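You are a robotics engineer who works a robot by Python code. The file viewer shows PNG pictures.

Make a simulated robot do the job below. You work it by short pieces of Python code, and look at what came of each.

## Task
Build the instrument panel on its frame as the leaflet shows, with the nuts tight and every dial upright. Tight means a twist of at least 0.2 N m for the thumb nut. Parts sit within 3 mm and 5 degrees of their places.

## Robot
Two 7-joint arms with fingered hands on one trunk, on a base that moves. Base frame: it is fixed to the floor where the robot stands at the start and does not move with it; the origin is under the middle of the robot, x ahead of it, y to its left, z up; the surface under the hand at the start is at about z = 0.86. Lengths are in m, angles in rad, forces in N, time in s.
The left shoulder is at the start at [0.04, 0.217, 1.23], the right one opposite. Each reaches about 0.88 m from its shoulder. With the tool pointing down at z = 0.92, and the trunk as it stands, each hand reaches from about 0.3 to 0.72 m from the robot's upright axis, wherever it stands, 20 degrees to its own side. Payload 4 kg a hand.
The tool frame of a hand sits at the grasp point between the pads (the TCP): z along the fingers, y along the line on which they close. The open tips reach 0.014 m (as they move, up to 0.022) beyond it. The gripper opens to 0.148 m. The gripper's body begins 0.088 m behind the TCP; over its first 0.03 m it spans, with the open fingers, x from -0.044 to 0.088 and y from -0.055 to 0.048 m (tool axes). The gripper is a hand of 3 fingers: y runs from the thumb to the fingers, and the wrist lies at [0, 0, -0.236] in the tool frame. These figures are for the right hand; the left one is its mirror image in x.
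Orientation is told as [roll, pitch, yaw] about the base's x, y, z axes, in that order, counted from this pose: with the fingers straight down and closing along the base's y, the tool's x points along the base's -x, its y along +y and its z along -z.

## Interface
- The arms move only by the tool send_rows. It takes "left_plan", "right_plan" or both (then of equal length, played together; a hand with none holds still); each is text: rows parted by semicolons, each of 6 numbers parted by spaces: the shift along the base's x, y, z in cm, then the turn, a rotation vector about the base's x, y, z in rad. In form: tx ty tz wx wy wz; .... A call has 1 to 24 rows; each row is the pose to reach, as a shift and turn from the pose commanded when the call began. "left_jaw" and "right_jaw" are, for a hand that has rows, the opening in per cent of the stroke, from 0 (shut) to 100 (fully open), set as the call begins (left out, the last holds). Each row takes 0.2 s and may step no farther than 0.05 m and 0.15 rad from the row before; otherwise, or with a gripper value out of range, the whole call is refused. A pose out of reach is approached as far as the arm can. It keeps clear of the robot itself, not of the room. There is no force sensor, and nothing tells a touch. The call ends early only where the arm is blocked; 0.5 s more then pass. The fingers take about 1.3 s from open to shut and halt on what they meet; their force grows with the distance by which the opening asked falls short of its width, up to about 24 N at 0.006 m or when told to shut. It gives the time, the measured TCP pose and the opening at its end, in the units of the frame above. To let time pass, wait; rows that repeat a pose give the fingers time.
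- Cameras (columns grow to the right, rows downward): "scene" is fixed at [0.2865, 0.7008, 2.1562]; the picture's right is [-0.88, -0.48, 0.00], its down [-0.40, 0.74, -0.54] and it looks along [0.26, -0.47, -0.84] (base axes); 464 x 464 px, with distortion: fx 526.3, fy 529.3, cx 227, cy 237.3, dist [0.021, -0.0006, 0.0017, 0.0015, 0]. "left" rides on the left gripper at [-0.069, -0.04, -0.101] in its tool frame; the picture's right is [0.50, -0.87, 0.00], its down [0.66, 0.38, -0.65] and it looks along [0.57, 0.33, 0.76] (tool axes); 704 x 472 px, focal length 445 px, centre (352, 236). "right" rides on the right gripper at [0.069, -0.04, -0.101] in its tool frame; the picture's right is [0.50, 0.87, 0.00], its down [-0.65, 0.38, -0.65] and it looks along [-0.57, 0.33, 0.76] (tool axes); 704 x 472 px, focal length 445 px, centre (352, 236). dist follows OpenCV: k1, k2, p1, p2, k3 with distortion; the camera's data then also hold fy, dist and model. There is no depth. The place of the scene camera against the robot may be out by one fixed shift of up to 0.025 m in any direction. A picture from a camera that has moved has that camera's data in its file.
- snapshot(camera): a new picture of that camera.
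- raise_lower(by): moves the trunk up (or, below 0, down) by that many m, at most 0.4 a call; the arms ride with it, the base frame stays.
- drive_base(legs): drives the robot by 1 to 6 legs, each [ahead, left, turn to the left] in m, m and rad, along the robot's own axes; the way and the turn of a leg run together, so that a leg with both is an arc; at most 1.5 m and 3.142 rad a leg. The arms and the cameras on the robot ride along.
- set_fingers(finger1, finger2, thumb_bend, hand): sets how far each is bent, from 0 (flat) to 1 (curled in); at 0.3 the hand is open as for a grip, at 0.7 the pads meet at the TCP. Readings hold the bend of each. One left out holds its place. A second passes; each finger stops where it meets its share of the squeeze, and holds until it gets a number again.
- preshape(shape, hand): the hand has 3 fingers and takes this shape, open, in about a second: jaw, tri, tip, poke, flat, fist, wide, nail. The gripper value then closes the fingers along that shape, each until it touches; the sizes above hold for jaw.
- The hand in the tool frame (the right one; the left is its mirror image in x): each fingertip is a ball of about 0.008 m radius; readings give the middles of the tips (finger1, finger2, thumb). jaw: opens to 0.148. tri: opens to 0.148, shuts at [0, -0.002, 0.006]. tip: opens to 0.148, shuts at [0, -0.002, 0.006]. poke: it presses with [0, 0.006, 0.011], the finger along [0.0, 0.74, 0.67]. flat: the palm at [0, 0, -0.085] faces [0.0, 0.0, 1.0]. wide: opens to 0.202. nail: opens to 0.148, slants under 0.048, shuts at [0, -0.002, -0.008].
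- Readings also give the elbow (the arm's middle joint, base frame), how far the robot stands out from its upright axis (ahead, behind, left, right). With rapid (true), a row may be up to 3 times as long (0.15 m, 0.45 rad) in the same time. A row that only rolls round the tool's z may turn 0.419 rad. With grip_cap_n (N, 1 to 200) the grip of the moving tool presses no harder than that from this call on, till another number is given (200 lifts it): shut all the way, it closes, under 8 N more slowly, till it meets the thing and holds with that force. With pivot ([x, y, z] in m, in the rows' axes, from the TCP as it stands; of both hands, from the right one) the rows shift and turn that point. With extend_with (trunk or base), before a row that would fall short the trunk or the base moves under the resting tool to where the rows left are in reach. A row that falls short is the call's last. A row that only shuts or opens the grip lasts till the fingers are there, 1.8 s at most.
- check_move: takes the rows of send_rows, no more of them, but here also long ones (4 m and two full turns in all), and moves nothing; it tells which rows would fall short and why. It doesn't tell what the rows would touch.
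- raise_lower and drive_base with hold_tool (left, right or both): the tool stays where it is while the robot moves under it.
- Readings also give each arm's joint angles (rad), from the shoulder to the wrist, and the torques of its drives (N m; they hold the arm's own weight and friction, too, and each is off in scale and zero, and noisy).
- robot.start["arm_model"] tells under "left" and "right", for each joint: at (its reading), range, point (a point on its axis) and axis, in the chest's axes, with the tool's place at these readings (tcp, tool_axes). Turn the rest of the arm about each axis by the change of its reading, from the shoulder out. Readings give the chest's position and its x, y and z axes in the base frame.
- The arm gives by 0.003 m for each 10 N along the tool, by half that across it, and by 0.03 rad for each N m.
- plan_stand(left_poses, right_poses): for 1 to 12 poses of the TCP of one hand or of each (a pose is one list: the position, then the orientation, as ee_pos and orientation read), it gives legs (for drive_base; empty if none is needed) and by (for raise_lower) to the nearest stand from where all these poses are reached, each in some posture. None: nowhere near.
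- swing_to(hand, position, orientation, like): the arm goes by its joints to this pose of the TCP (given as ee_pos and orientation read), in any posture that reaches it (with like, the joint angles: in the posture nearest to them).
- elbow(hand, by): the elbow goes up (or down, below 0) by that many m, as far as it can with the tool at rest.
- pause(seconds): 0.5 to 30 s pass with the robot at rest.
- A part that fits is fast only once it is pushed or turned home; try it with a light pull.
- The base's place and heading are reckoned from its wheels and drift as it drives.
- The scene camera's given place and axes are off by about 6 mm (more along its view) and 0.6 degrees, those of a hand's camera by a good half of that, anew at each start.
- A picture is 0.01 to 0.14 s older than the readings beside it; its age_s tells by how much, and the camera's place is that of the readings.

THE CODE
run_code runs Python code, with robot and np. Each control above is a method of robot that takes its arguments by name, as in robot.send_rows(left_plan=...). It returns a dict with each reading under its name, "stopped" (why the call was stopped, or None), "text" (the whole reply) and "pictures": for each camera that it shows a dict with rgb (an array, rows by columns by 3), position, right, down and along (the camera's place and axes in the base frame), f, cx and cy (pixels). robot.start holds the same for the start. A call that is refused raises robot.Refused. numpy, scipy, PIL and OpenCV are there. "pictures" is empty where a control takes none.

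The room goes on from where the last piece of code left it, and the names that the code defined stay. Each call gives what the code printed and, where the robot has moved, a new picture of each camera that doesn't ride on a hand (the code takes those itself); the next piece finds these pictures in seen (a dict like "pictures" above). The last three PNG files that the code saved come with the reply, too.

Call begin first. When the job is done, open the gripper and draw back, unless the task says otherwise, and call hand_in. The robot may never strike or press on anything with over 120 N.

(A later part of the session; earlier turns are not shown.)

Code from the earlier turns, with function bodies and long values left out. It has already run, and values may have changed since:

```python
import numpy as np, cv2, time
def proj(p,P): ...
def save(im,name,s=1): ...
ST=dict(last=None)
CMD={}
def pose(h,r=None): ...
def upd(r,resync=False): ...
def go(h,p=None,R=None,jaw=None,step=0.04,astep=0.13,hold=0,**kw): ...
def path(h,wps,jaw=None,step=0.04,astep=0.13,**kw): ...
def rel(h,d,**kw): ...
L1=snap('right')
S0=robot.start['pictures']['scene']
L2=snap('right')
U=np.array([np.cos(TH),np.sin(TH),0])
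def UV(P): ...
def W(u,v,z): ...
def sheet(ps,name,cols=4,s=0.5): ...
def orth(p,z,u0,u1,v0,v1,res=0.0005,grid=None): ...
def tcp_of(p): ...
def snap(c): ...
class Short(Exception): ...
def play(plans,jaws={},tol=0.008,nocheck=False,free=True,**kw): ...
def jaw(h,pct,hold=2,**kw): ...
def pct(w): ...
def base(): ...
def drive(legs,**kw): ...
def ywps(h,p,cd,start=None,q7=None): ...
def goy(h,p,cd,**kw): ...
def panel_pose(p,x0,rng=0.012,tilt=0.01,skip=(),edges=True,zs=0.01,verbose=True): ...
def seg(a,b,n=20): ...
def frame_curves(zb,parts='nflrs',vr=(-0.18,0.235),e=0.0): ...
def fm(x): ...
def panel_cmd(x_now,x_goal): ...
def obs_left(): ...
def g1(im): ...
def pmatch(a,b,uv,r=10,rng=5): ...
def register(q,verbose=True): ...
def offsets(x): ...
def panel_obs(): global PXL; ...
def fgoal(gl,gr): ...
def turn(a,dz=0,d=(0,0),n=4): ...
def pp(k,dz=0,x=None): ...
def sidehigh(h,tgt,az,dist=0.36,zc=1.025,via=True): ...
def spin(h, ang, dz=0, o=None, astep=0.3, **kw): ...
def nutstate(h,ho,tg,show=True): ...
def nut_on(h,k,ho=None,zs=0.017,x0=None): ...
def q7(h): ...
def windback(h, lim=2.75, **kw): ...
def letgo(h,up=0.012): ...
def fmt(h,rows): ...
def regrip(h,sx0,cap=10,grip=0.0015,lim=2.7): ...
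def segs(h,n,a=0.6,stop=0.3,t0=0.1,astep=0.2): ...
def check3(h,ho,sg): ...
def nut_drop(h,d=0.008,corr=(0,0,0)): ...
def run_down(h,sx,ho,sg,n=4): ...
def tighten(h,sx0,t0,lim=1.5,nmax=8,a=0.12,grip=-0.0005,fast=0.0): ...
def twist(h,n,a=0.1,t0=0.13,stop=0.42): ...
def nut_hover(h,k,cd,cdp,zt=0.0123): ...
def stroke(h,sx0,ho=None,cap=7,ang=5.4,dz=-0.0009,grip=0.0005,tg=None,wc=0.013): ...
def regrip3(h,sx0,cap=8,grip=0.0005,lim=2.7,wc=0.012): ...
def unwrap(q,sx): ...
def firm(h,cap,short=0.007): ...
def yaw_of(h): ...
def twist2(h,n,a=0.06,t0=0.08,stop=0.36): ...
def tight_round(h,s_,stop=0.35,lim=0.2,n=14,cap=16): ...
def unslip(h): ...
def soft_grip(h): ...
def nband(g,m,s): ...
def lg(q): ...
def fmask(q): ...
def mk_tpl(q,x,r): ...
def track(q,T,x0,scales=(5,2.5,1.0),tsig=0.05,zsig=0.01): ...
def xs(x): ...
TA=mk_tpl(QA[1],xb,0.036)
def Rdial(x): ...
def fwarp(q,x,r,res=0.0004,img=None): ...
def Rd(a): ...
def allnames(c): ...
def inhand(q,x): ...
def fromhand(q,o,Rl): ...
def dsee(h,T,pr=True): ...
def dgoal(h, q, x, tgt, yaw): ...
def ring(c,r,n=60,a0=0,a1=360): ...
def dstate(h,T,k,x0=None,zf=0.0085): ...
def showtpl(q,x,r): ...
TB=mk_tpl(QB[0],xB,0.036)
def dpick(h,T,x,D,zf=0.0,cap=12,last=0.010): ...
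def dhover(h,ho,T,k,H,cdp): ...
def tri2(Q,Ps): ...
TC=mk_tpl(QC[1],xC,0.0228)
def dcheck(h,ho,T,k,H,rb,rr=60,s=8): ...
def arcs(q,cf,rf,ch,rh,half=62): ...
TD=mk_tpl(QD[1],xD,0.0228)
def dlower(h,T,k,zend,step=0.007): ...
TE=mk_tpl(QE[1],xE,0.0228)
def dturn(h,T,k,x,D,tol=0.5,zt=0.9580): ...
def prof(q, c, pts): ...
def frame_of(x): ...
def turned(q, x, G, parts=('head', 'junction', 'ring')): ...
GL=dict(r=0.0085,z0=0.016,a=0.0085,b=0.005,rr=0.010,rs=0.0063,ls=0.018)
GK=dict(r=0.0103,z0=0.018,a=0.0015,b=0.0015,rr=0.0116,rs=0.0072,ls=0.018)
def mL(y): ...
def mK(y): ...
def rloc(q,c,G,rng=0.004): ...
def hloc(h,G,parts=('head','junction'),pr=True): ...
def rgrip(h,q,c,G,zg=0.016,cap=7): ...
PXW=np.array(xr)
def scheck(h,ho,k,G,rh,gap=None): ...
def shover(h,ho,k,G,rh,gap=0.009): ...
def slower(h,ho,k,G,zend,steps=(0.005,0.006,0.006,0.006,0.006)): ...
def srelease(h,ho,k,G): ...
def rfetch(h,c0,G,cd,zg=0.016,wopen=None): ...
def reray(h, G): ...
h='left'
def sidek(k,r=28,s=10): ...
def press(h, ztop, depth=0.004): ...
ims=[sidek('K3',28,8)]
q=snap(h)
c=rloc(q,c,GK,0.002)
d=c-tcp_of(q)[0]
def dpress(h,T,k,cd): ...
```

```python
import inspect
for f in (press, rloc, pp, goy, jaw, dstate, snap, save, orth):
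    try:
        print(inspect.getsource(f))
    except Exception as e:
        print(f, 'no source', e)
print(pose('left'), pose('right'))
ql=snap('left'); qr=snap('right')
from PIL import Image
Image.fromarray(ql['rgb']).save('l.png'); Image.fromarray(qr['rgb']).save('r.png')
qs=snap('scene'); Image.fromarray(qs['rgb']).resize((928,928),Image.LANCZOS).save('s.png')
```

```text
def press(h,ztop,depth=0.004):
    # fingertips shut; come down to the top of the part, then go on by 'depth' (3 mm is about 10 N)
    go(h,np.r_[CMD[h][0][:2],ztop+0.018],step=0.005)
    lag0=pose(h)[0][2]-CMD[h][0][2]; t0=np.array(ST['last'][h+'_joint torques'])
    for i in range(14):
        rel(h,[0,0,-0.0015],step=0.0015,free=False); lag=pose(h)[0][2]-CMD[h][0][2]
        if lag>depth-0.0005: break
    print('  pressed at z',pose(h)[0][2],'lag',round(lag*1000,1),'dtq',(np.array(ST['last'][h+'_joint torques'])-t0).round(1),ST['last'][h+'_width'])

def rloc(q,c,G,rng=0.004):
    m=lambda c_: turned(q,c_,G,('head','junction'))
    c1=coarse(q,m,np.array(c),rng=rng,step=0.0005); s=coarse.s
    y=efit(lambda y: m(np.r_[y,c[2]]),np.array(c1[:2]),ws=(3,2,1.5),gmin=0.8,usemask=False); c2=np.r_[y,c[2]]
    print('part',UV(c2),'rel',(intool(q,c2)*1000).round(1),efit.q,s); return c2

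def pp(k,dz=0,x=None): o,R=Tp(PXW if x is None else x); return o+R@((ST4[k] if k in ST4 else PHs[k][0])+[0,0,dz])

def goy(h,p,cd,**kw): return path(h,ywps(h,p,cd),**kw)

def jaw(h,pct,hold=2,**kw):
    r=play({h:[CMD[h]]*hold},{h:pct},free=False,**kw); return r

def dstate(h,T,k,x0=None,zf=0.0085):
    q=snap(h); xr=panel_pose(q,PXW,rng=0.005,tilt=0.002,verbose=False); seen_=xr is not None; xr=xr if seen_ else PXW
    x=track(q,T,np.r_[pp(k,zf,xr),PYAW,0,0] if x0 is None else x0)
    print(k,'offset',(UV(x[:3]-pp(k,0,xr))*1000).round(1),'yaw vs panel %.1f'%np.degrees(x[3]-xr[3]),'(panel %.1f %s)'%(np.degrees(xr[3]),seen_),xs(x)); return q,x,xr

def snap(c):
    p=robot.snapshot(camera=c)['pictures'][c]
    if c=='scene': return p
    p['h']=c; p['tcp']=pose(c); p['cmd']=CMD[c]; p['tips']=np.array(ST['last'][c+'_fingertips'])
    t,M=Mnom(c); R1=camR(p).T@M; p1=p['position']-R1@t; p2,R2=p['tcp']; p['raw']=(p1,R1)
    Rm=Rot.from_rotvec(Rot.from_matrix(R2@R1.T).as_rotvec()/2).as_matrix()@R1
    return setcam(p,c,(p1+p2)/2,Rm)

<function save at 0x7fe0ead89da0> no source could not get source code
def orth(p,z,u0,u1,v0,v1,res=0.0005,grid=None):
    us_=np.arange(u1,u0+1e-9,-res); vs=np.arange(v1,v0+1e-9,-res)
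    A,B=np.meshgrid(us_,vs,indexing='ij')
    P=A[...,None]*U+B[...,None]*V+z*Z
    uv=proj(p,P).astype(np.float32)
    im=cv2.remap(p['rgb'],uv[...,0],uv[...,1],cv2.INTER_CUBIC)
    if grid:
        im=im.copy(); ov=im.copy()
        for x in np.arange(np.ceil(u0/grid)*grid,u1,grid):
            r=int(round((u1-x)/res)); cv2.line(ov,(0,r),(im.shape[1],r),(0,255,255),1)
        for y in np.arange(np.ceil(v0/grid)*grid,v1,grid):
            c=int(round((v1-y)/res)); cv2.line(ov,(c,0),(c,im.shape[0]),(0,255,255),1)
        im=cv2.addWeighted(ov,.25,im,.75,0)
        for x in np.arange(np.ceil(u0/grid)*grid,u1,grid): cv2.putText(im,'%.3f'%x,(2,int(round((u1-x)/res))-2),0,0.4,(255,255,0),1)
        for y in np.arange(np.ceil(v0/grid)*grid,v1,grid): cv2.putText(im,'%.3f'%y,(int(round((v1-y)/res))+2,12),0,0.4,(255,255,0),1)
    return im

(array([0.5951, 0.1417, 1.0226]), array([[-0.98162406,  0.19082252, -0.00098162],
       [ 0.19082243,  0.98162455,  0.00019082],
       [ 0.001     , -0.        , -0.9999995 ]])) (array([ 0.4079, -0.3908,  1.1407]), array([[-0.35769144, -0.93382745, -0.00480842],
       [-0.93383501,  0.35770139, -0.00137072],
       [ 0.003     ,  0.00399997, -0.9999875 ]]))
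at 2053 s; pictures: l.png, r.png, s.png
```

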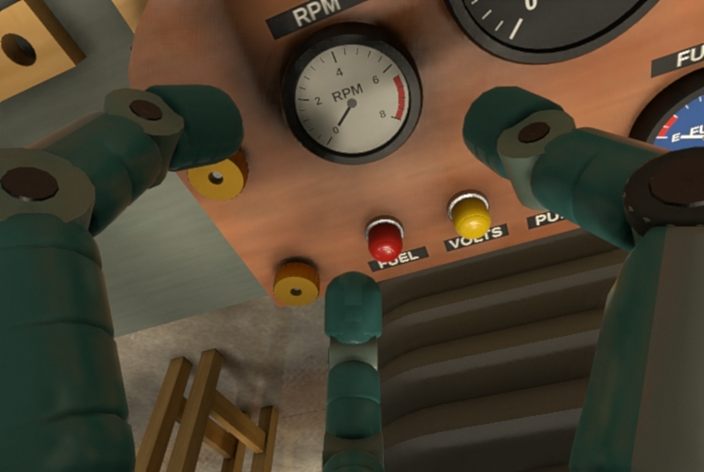

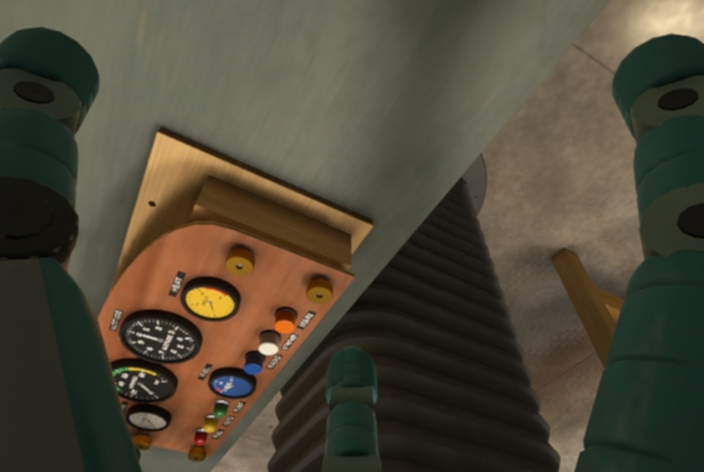

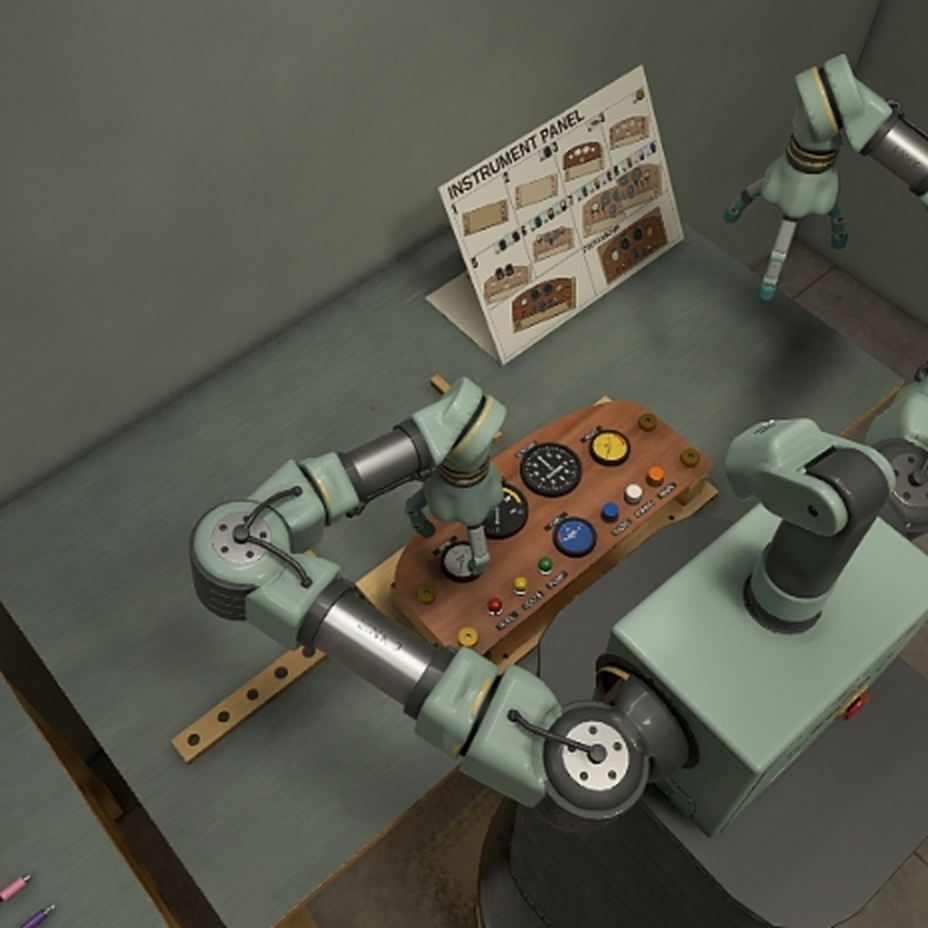

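```python
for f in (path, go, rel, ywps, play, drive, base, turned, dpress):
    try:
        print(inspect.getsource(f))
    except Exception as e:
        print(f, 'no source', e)
for k in ('L1','L2','L3','K1','K2','K3'): print(k, UV(pp(k,0)))
print(base())
print(GL, GK)
```

```text
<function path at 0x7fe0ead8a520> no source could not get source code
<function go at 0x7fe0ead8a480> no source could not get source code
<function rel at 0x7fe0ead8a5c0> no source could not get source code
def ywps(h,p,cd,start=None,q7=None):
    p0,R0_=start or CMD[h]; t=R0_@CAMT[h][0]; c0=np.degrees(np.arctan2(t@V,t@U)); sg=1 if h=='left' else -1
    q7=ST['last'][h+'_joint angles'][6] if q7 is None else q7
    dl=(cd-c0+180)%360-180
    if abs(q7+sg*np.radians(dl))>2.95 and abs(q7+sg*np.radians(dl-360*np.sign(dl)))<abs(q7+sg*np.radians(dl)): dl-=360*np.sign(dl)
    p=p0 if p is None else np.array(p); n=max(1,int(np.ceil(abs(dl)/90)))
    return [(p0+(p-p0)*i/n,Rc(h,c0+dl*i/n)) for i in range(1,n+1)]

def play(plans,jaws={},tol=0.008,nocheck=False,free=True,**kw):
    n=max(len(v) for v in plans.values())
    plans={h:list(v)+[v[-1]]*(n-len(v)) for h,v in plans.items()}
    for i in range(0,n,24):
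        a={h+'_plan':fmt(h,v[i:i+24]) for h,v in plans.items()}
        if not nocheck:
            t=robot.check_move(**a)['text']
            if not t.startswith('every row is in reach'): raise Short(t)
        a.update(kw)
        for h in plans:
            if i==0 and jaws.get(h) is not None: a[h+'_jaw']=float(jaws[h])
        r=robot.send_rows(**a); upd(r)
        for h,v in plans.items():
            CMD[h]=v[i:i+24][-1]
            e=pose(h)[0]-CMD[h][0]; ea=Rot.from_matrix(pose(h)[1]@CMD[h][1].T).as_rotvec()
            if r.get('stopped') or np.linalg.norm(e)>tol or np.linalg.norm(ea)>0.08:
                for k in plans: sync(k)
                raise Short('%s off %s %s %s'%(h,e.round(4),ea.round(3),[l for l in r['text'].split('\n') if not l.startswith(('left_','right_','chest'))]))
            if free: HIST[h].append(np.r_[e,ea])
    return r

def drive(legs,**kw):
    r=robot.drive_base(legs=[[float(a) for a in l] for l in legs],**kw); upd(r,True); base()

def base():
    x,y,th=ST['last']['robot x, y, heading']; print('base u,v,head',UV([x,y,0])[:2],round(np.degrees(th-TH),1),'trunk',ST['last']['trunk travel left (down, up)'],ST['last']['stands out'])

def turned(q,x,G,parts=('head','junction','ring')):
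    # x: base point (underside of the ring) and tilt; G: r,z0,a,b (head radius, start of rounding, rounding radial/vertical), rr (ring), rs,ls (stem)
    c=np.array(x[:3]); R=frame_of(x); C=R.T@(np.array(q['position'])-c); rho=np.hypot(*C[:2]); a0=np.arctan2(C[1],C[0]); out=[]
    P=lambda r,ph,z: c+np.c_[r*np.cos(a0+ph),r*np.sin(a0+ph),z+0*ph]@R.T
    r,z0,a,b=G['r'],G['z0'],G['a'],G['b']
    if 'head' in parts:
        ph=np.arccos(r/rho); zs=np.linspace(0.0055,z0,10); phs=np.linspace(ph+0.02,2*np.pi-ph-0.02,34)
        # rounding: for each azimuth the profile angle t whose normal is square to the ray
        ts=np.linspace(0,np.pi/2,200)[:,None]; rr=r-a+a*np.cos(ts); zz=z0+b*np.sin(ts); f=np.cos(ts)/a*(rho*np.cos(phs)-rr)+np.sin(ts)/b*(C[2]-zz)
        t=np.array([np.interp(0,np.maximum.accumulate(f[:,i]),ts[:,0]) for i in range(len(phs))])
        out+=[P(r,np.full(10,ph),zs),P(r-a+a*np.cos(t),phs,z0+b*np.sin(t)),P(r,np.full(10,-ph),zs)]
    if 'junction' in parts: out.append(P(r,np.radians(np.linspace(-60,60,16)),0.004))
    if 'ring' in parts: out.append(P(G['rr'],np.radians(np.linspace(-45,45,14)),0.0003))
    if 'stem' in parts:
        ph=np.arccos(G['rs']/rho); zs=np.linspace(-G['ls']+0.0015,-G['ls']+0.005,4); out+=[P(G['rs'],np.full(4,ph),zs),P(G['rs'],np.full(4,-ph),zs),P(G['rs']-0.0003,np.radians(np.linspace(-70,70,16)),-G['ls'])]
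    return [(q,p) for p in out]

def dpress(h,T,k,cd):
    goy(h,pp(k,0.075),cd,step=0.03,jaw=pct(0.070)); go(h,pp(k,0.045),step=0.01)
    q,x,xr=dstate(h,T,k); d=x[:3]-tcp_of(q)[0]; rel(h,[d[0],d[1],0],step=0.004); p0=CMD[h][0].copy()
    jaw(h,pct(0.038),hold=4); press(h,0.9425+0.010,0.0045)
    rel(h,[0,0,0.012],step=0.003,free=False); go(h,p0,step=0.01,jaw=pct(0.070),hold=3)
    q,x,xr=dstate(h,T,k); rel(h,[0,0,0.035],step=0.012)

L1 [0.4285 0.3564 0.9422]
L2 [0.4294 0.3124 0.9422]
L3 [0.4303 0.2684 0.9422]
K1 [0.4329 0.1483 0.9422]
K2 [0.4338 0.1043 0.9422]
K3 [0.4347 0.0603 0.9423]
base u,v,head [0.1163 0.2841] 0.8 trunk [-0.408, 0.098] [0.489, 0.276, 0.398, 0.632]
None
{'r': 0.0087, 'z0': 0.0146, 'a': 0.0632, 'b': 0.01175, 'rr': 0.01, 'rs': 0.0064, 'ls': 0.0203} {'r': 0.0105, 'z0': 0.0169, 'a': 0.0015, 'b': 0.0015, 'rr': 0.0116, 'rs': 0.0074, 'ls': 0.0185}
at 2053 s; pictures: none, as the robot has not moved
```

```python
rel('left',[0,0,0.03],step=0.015)
drive([[-0.06,0,0]])
goy('left',pp('L1',0.10),-20,step=0.03,jaw=pct(0.04))
q=snap('left'); xr=panel_pose(q,PXW,rng=0.006,tilt=0.002,verbose=False); print(xr, PXW)
go('left',pp('L1',0.055),step=0.01,jaw=pct(0.03),hold=3)
q=snap('left'); xr=panel_pose(q,PXW,rng=0.006,tilt=0.002,verbose=False); print(xr)
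c=rloc(q,pp('L1',0),GL,0.004)
im=q['rgb'].copy()
for _,P in turned(q,c,GL,('head','junction')):
    for u in proj(q,P): cv2.circle(im,(int(round(u[0])),int(round(u[1]))),1,(0,255,0),-1)
Image.fromarray(im).resize((1408,944),Image.LANCZOS).save('l.png')
print(ST['last']['left_fingertips'], pose('left')[0])
```

```text
base u,v,head [0.0547 0.2783] 1.0 trunk [-0.408, 0.097] [0.491, 0.276, 0.398, 0.632]
[0.45931314 0.2073474  0.94140916 0.02180201 0.00007491 0.00039703] [ 0.46049357  0.2089429   0.9422      0.02108707 -0.00037082  0.00038798]
[ 0.45915916  0.20752553  0.94206545  0.02092586 -0.00037152  0.00038769]
part [0.4281 0.3553 0.9422] rel [-4.  -1.7 54.4] (0.39, 66, 70) 0.202
[[-0.0212, 0.0112, 0.0056], [0.0199, 0.0123, 0.0054], [-0.0003, -0.0227, 0.0056]] [0.524  0.18   0.9962]
at 2059 s; pictures: scene, l.png
```

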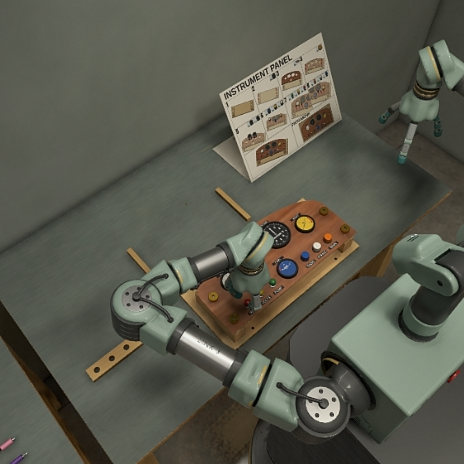

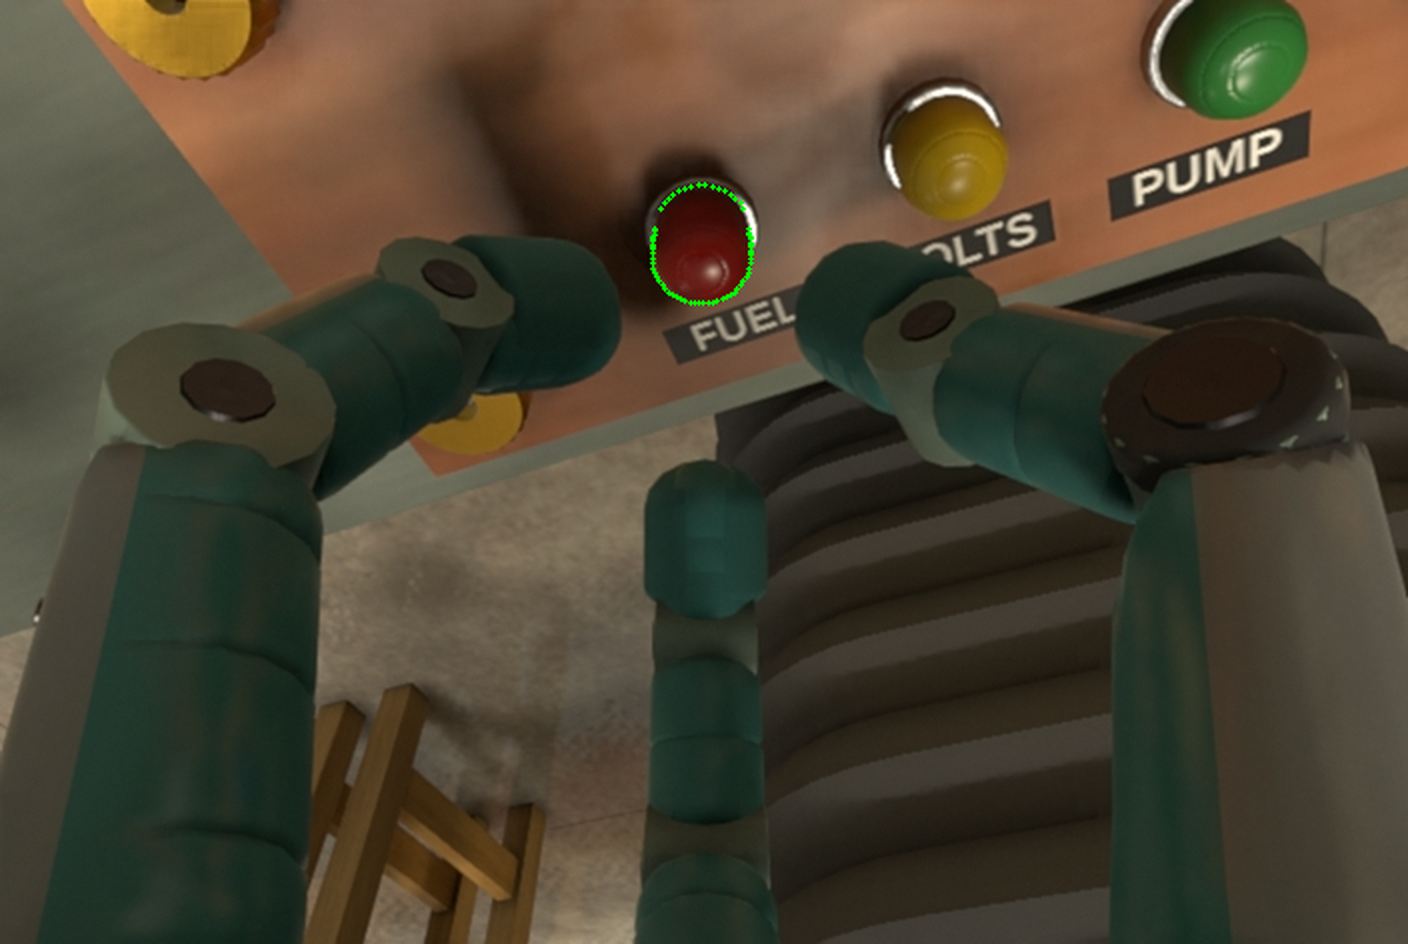

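```python
def lpush(h,k,G,ztop,cd,depth=0.0035,first=False):
    if not first:
        goy(h,pp(k,0.055),cd,step=0.015,jaw=pct(0.03))
    q=snap(h); c=rloc(q,pp(k,0),G,0.004)
    d=c-tcp_of(q)[0]; print('shift',(d[:2]*1000).round(1))
    assert np.linalg.norm(d[:2])<0.007
    rel(h,[d[0],d[1],0],step=0.004)
    jaw(h,pct(0.004),hold=5,grip_cap_n=8)
    press(h,0.9425+ztop,depth)
    q1=snap(h)
    rel(h,[0,0,0.012],step=0.003,free=False)
    go(h,np.r_[CMD[h][0][:2],0.9422+0.055],step=0.008,jaw=pct(0.03),hold=3)
    q2=snap(h); c2=rloc(q2,pp(k,0),G,0.004)
    return q1,q2
q1,q2=lpush('left','L1',GL,0.021,-20,first=True)
Image.fromarray(np.hstack([q1['rgb'],q2['rgb']])).save('l.png')
```

```text
part [0.4281 0.3553 0.9422] rel [-4.  -1.7 54.4] (0.38, 67, 70) 0.201
shift [ 3.5 -2.4]
  pressed at z 0.9723 lag 4.3 dtq [-2.9 -0.2 -2.4 -0.6 -0.8 -0.4  0.1] 0.0033
part [0.4284 0.3554 0.9422] rel [ 0.6 -0.5 55.2] (0.4, 65, 70) 0.198
at 2071 s; pictures: scene, l.png
```

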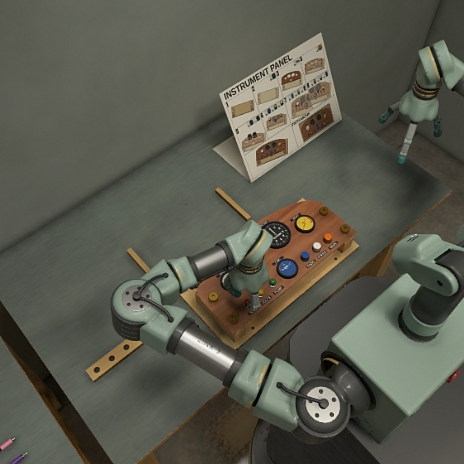

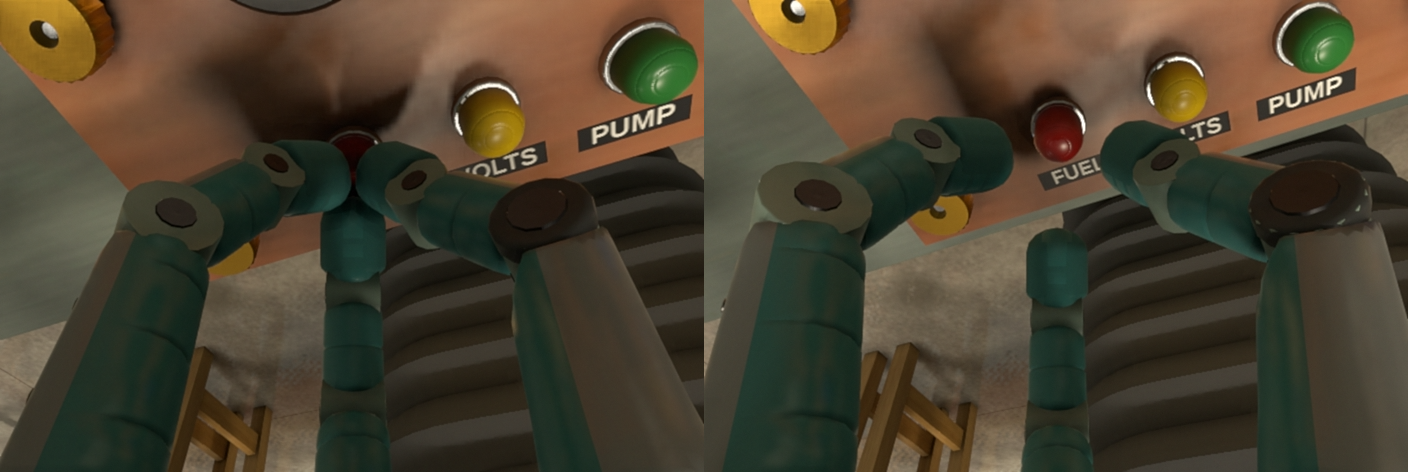

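```python
a1,a2=lpush('left','L2',GL,0.021,-20)
b1,b2=lpush('left','L3',GL,0.021,-20)
Image.fromarray(np.vstack([np.hstack([a1['rgb'],a2['rgb']]),np.hstack([b1['rgb'],b2['rgb']])])).save('l.png')
```

```text
part [0.4294 0.3116 0.9422] rel [-2.9 -2.9 54.9] (0.25, 54, 70) 0.21
shift [ 2.3 -3.3]
  pressed at z 0.9713 lag 3.3 dtq [-2.2 -0.2 -1.4 -0.1 -0.3 -0.4 -0.1] 0.0054
part [0.4294 0.311  0.9422] rel [ 0.7  1.1 54.9] (0.3, 55, 70) 0.194
part [0.4299 0.2662 0.9422] rel [-2.9 -3.  55.5] (0.28, 57, 70) 0.186
shift [ 2.5 -3.6]
  pressed at z 0.9721 lag 4.1 dtq [-2.  -0.2 -1.7 -0.3 -0.2 -0.3 -0. ] 0.0028
part [0.4304 0.2673 0.9422] rel [-0.5  0.7 54.4] (0.46, 67, 70) 0.192
at 2096 s; pictures: scene, l.png
```

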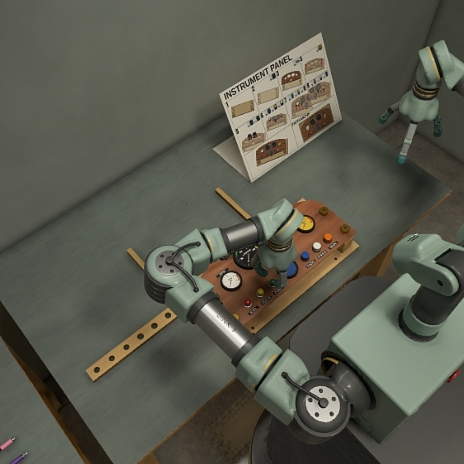

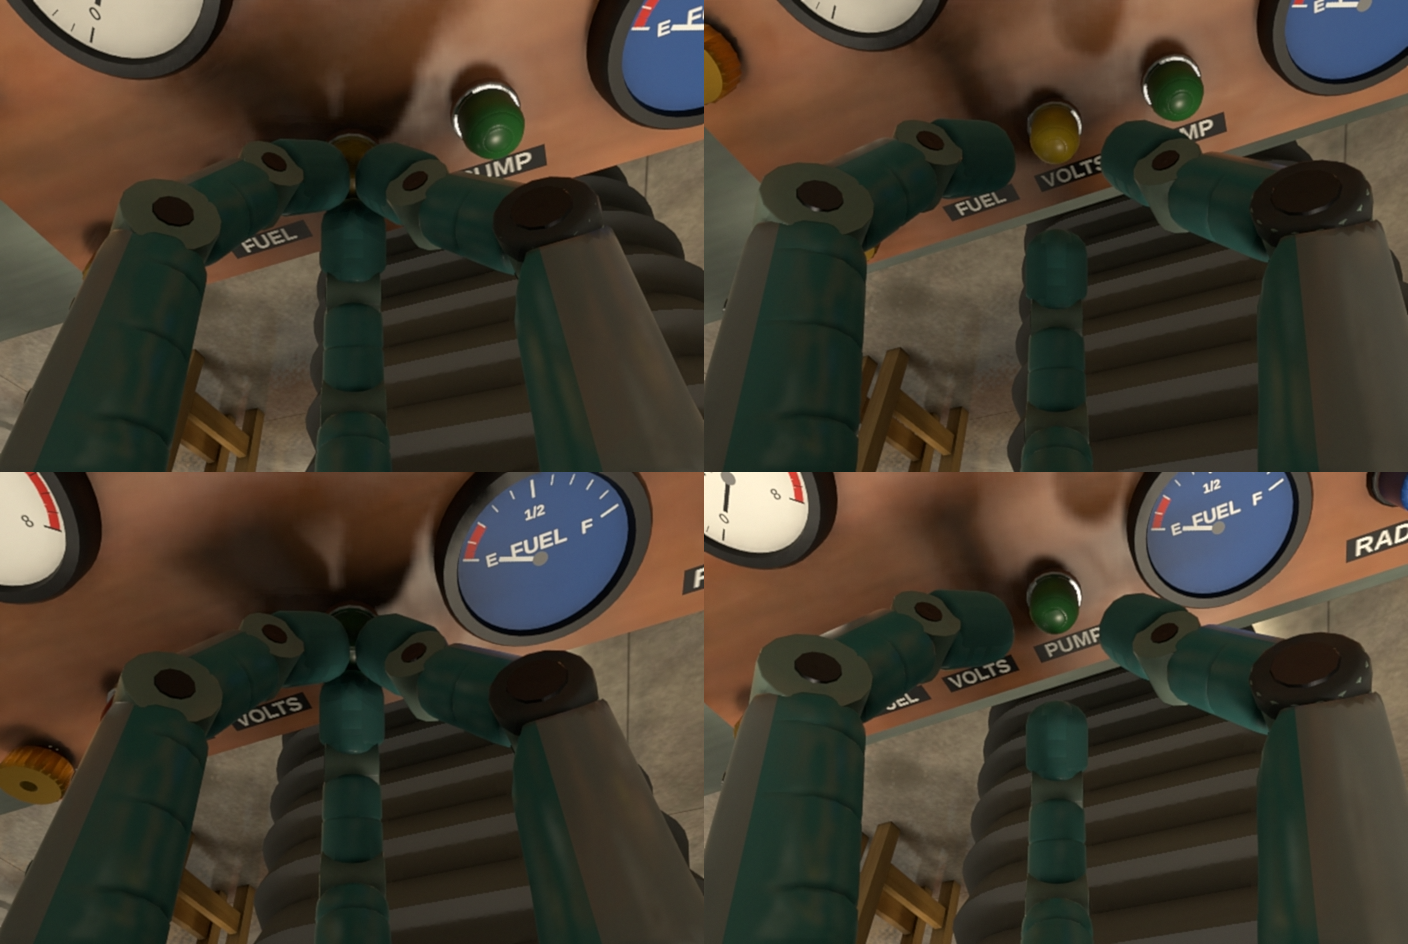

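```python
rel('left',[0,0,0.02],step=0.01)
goy('left',pp('K1',0.075),-20,step=0.025)
a1,a2=lpush('left','K1',GK,0.0185,-20)
b1,b2=lpush('left','K2',GK,0.0185,-20)
Image.fromarray(np.vstack([np.hstack([a1['rgb'],a2['rgb']]),np.hstack([b1['rgb'],b2['rgb']])])).save('l.png')
```

```text
part [0.4341 0.1462 0.9422] rel [-3.9 -2.4 54.3] (0.52, 65, 70) 0.186
shift [ 3.5 -3.3]
  pressed at z 0.9736 lag 3.6 dtq [-2.7 -0.3 -2.  -0.4 -0.3 -0.5  0. ] 0.0049
part [0.4325 0.1482 0.9422] rel [ 1.2  1.2 55.4] (0.28, 62, 70) 0.181
part [0.4342 0.1023 0.9422] rel [-3.7 -2.7 54.7] (0.27, 60, 70) 0.174
shift [ 3.2 -3.4]
  pressed at z 0.9739 lag 3.9 dtq [-3.9 -0.5 -3.3  0.2  0.  -0.3  0. ] 0.003
part [0.4345 0.1037 0.9422] rel [-0.2  1.  54.2] (0.26, 61, 70) 0.185
at 2121 s; pictures: scene, l.png
```

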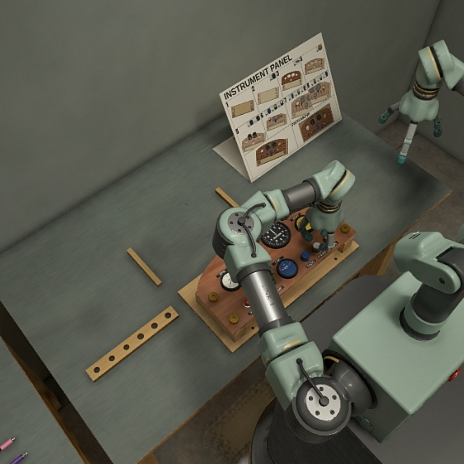

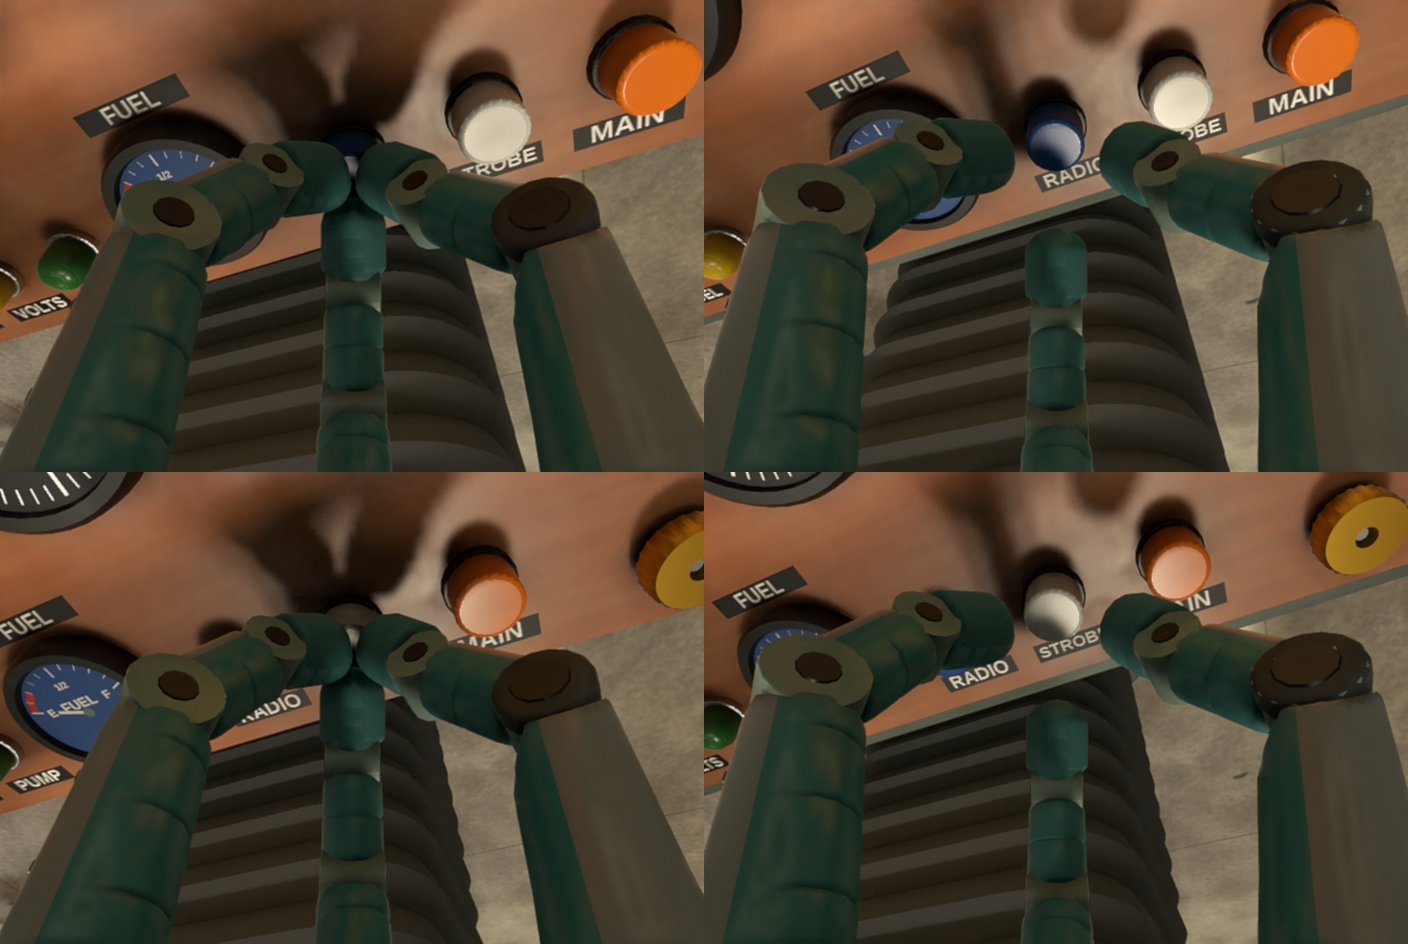

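```python
rel('left',[0,0,0.05],step=0.015)
jaw('left',100,hold=4,grip_cap_n=200)
ims=[]
for k,T in (('HEAT',TE),('ALT',TB),('FUEL',TD),('AIR',TA),('RPM',TC)):
    goy('left',pp(k,0.10)+0.02*U,0 if k!='RPM' else -10,step=0.03)
    q,x,xr=dstate('left',T,k)
    c=UV(pp(k,0))
    ims.append(orth(q,0.9422+0.008,c[0]-0.06,c[0]+0.075,c[1]-0.06,c[1]+0.06,0.0003))
hmin=min(i.shape[0] for i in ims)
Image.fromarray(np.hstack([i[:hmin] for i in ims])).save('l.png')
```

```text
few labels ['FU']
HEAT offset [ 0.4 -0.9  9.5] yaw vs panel -0.5 (panel 1.2 False) [0.5108 0.0721 0.9517] yaw 0.7 tilt 1.4 1.0 ncc 0.792 vis 1.0
ALT offset [ 0.5 -0.2  9.1] yaw vs panel -0.2 (panel 1.3 True) [0.5368 0.1614 0.9519] yaw 1.1 tilt 0.1 -0.3 ncc 0.943 vis 1.0
FUEL offset [-0.2 -0.1  8. ] yaw vs panel -0.4 (panel 1.3 True) [0.4369 0.2072 0.9497] yaw 0.9 tilt -0.0 0.3 ncc 0.923 vis 1.0
AIR offset [ 0.7 -0.1  8.2] yaw vs panel -0.2 (panel 1.3 True) [0.5359 0.2603 0.9515] yaw 1.1 tilt -0.0 -0.2 ncc 0.985 vis 1.0
RPM offset [-0.3 -0.1  7.6] yaw vs panel -1.0 (panel 1.2 True) [0.5038 0.3459 0.9502] yaw 0.2 tilt 0.7 0.2 ncc 0.986 vis 1.0
at 2132 s; pictures: scene, l.png
```

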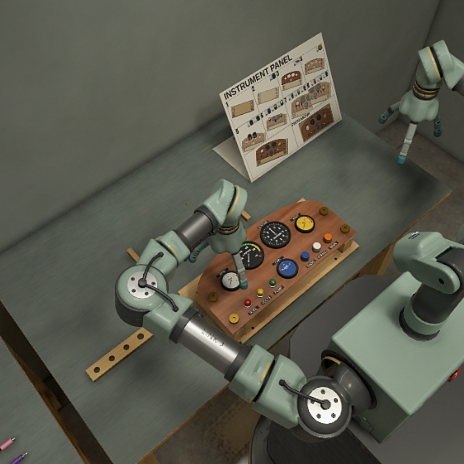

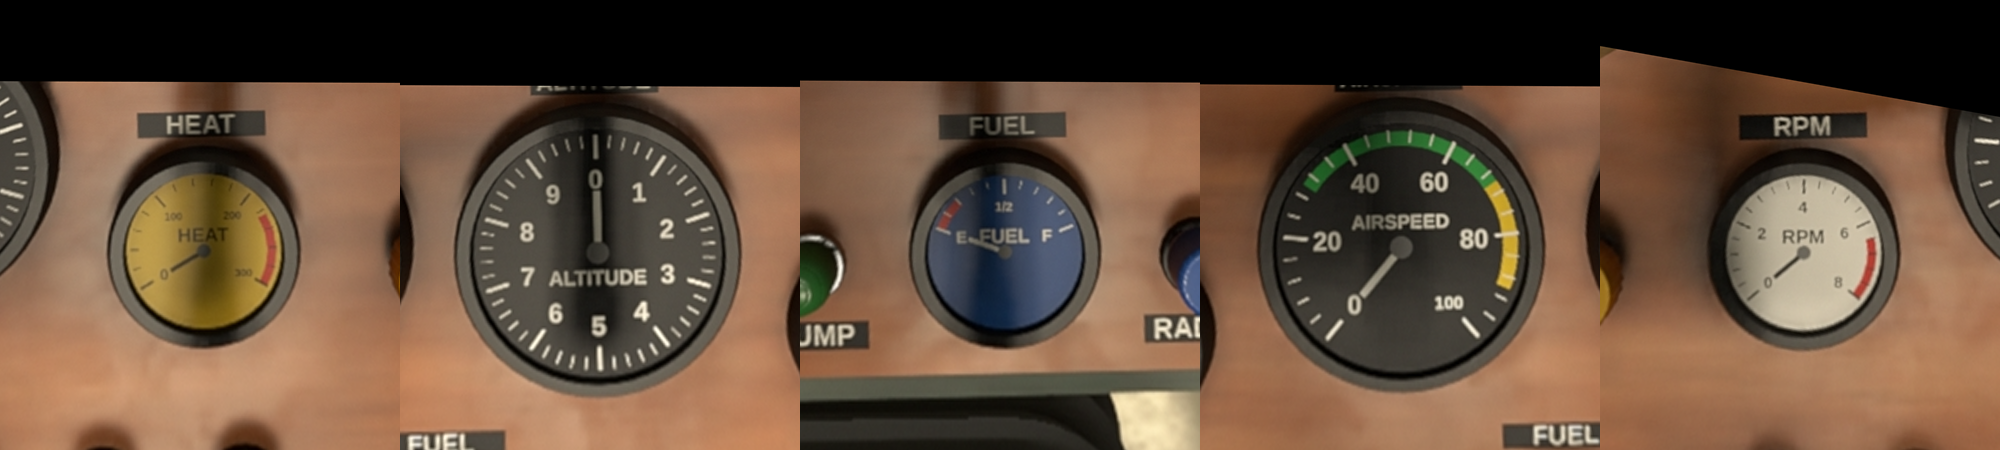

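```python
import os,glob,time
print(sorted([(os.path.basename(f)) for f in glob.glob('*.png')]))
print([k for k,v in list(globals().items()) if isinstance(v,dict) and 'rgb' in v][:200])
goy('left',W(0.55,0.21,1.17),0,step=0.03)
q=snap('left'); Image.fromarray(q['rgb']).resize((1408,944),Image.LANCZOS).save('l.png')
```

```text
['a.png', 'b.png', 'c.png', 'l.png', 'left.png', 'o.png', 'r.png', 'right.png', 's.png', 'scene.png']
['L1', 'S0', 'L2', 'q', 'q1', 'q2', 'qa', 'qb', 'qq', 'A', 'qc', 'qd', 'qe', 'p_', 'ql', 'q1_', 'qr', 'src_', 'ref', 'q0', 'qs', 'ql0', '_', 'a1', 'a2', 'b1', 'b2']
at 2134 s; pictures: scene, l.png
```

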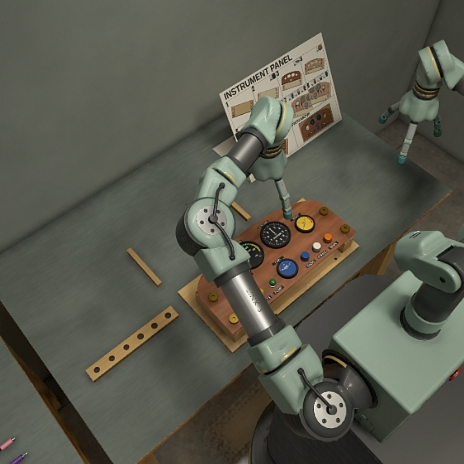

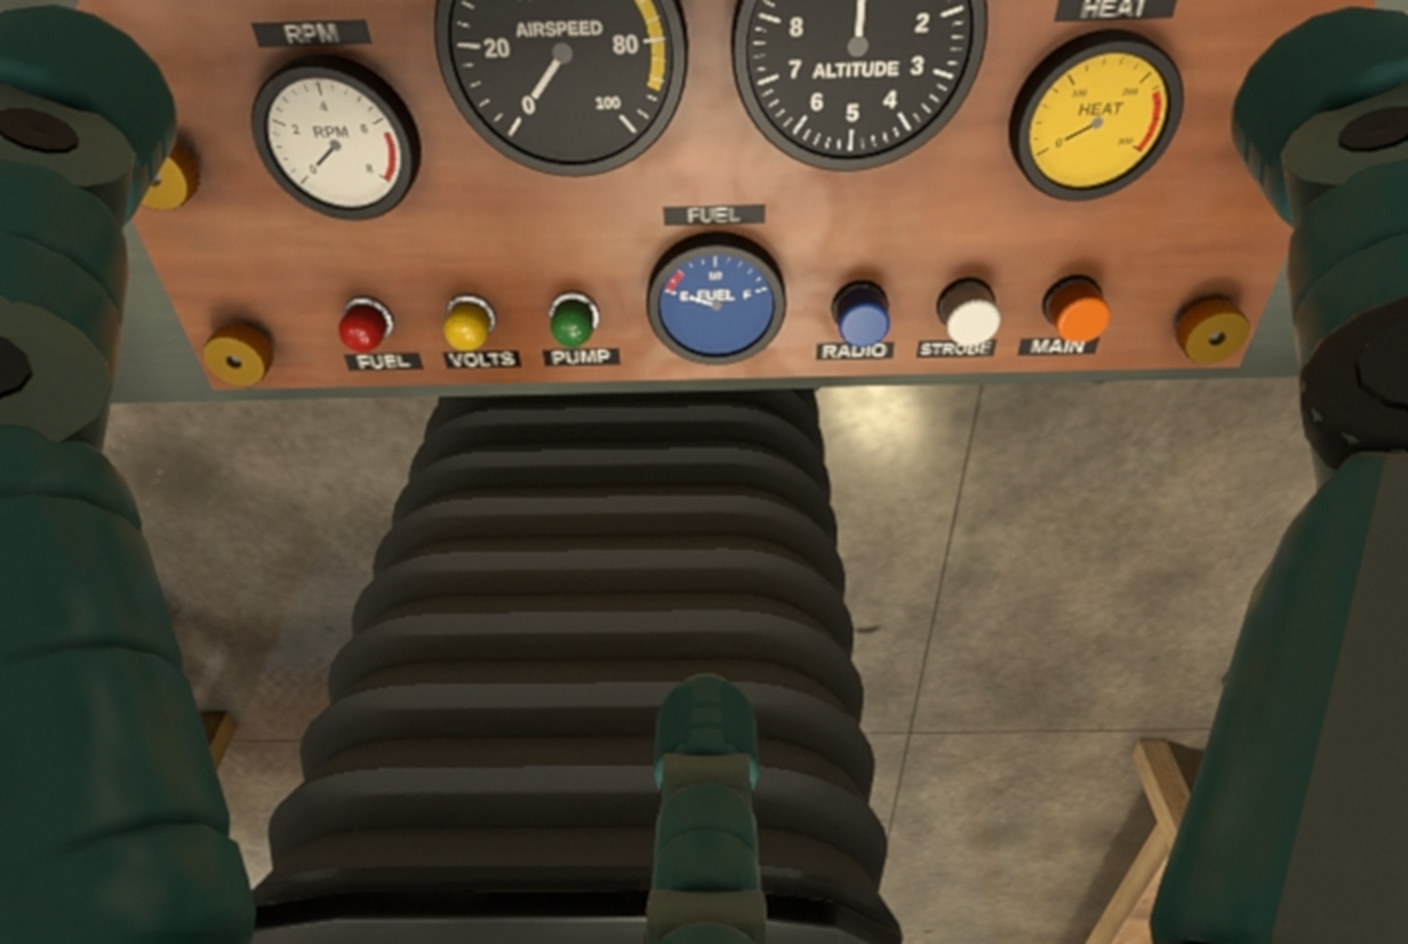

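```python
for k in ('L1','L2'):
    p=globals()[k]; print(k,p['rgb'].shape,p['position'])
Image.fromarray(L1['rgb']).resize((1408,944),Image.LANCZOS).save('a.png')
Image.fromarray(L2['rgb']).resize((1408,944),Image.LANCZOS).save('b.png')
```

```text
L1 (472, 704, 3) [ 0.3954 -0.3439  1.1395]
L2 (472, 704, 3) [ 0.4509 -0.4466  1.1309]
at 2134 s; pictures: a.png, b.png
```

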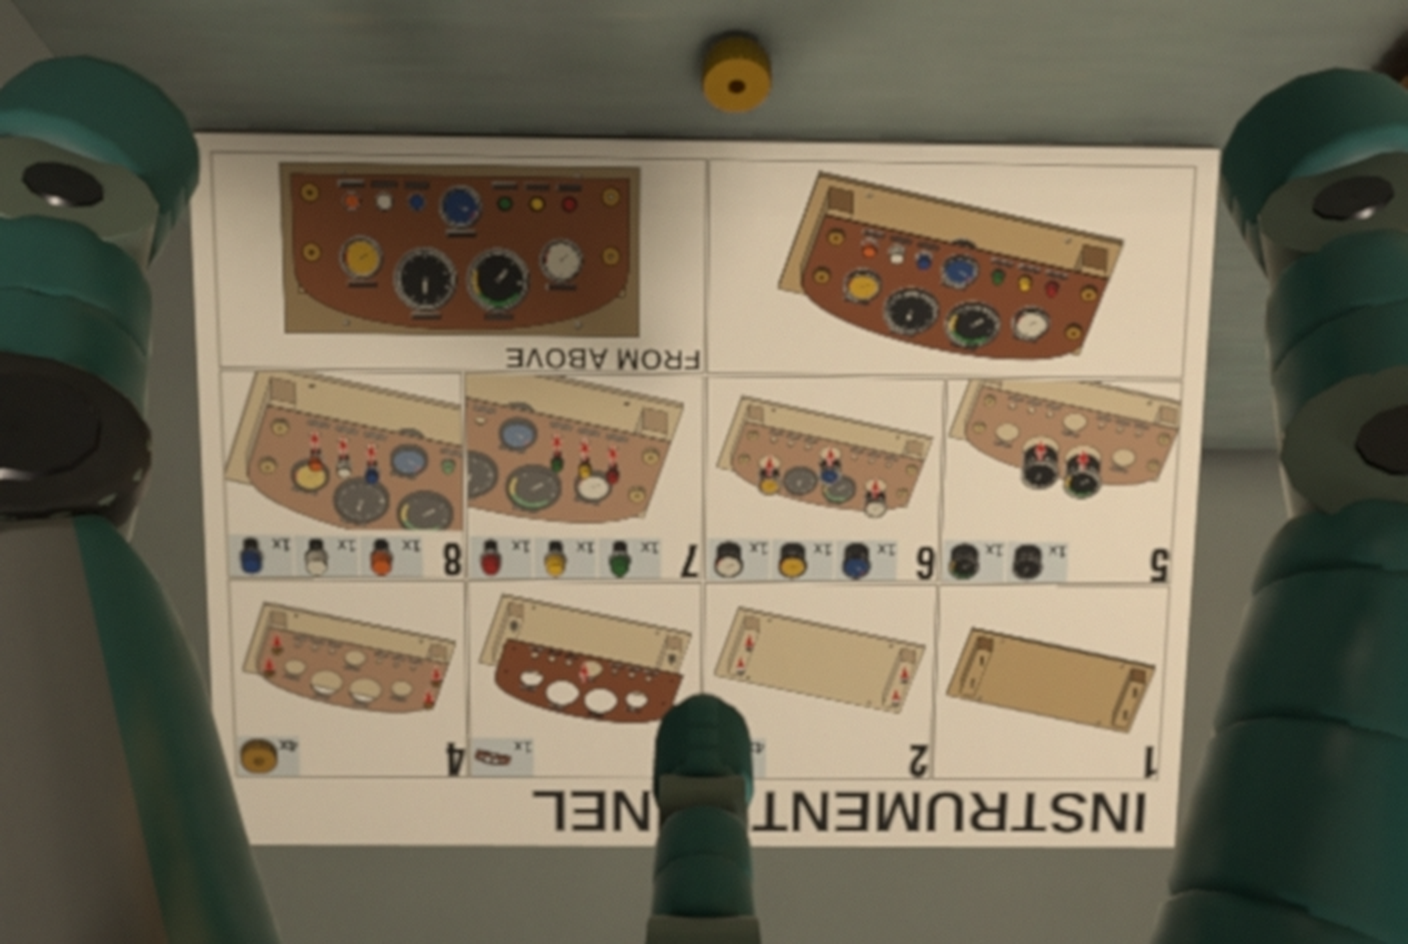

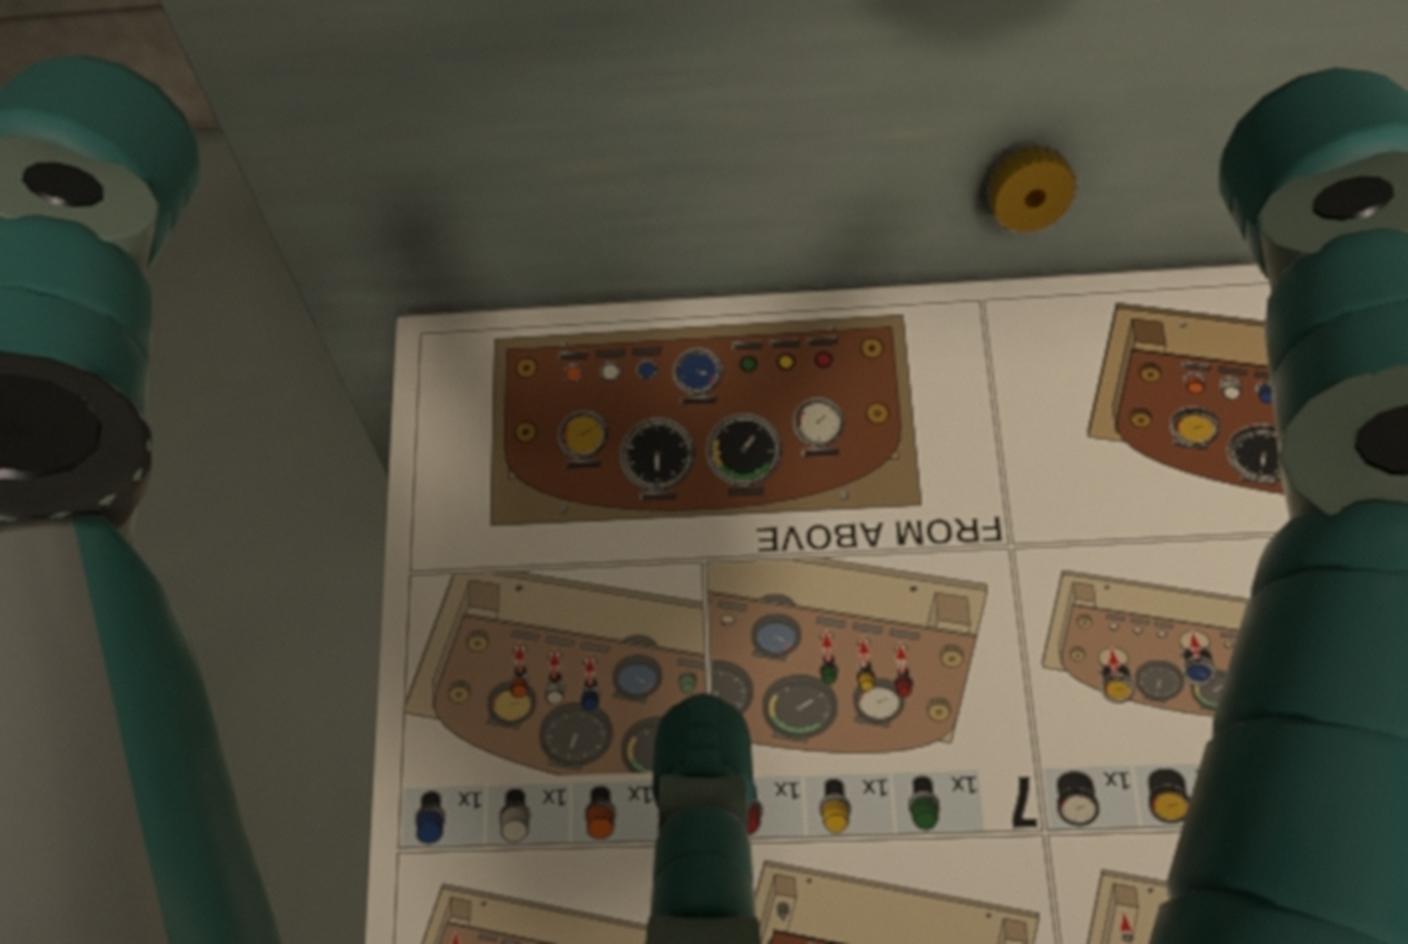

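```python
try:
    goy('left',W(0.66,0.21,1.20),0,step=0.03)
    q=snap('left'); Image.fromarray(q['rgb']).resize((1408,944),Image.LANCZOS).save('l.png')
except Short as e: print(e)
goy('left',W(0.50,0.60,1.18),0,step=0.035)
drive([[-0.12,0,0]])
r=robot.pause(seconds=3); upd(r,True)
print(UV(pose('left')[0]),UV(pose('right')[0]),ST['last']['left_width'],ST['last']['right_width'])
qs=snap('scene')
Image.fromarray(np.hstack([np.array(Image.fromarray(S0['rgb']).resize((928,928),Image.LANCZOS)),np.array(Image.fromarray(qs['rgb']).resize((928,928),Image.LANCZOS))])).save('s.png')
```

```text
left hand would fall short: row 4 (row 4: joint 2 at its end (1 is at the shoulder); short by 0.014 m and 0.0 rad; the last pose is in reach with the trunk moved by 0.05 m; with extend_with the robot looks for a place from which the rows are in reach)
left fingertips at the last pose, as now bent (base frame): [[0.754, 0.013, 1.194], [0.613, -0.01, 1.193], [0.702, -0.12, 1.194]]
base u,v,head [-0.0658  0.2743] 0.8 trunk [-0.414, 0.092] [0.556, 0.276, 0.573, 0.631]
[0.3771 0.5971 1.1795] [ 0.3397 -0.2216  1.1402] 0.1471 0.1479
at 2142 s; pictures: scene, s.png
```

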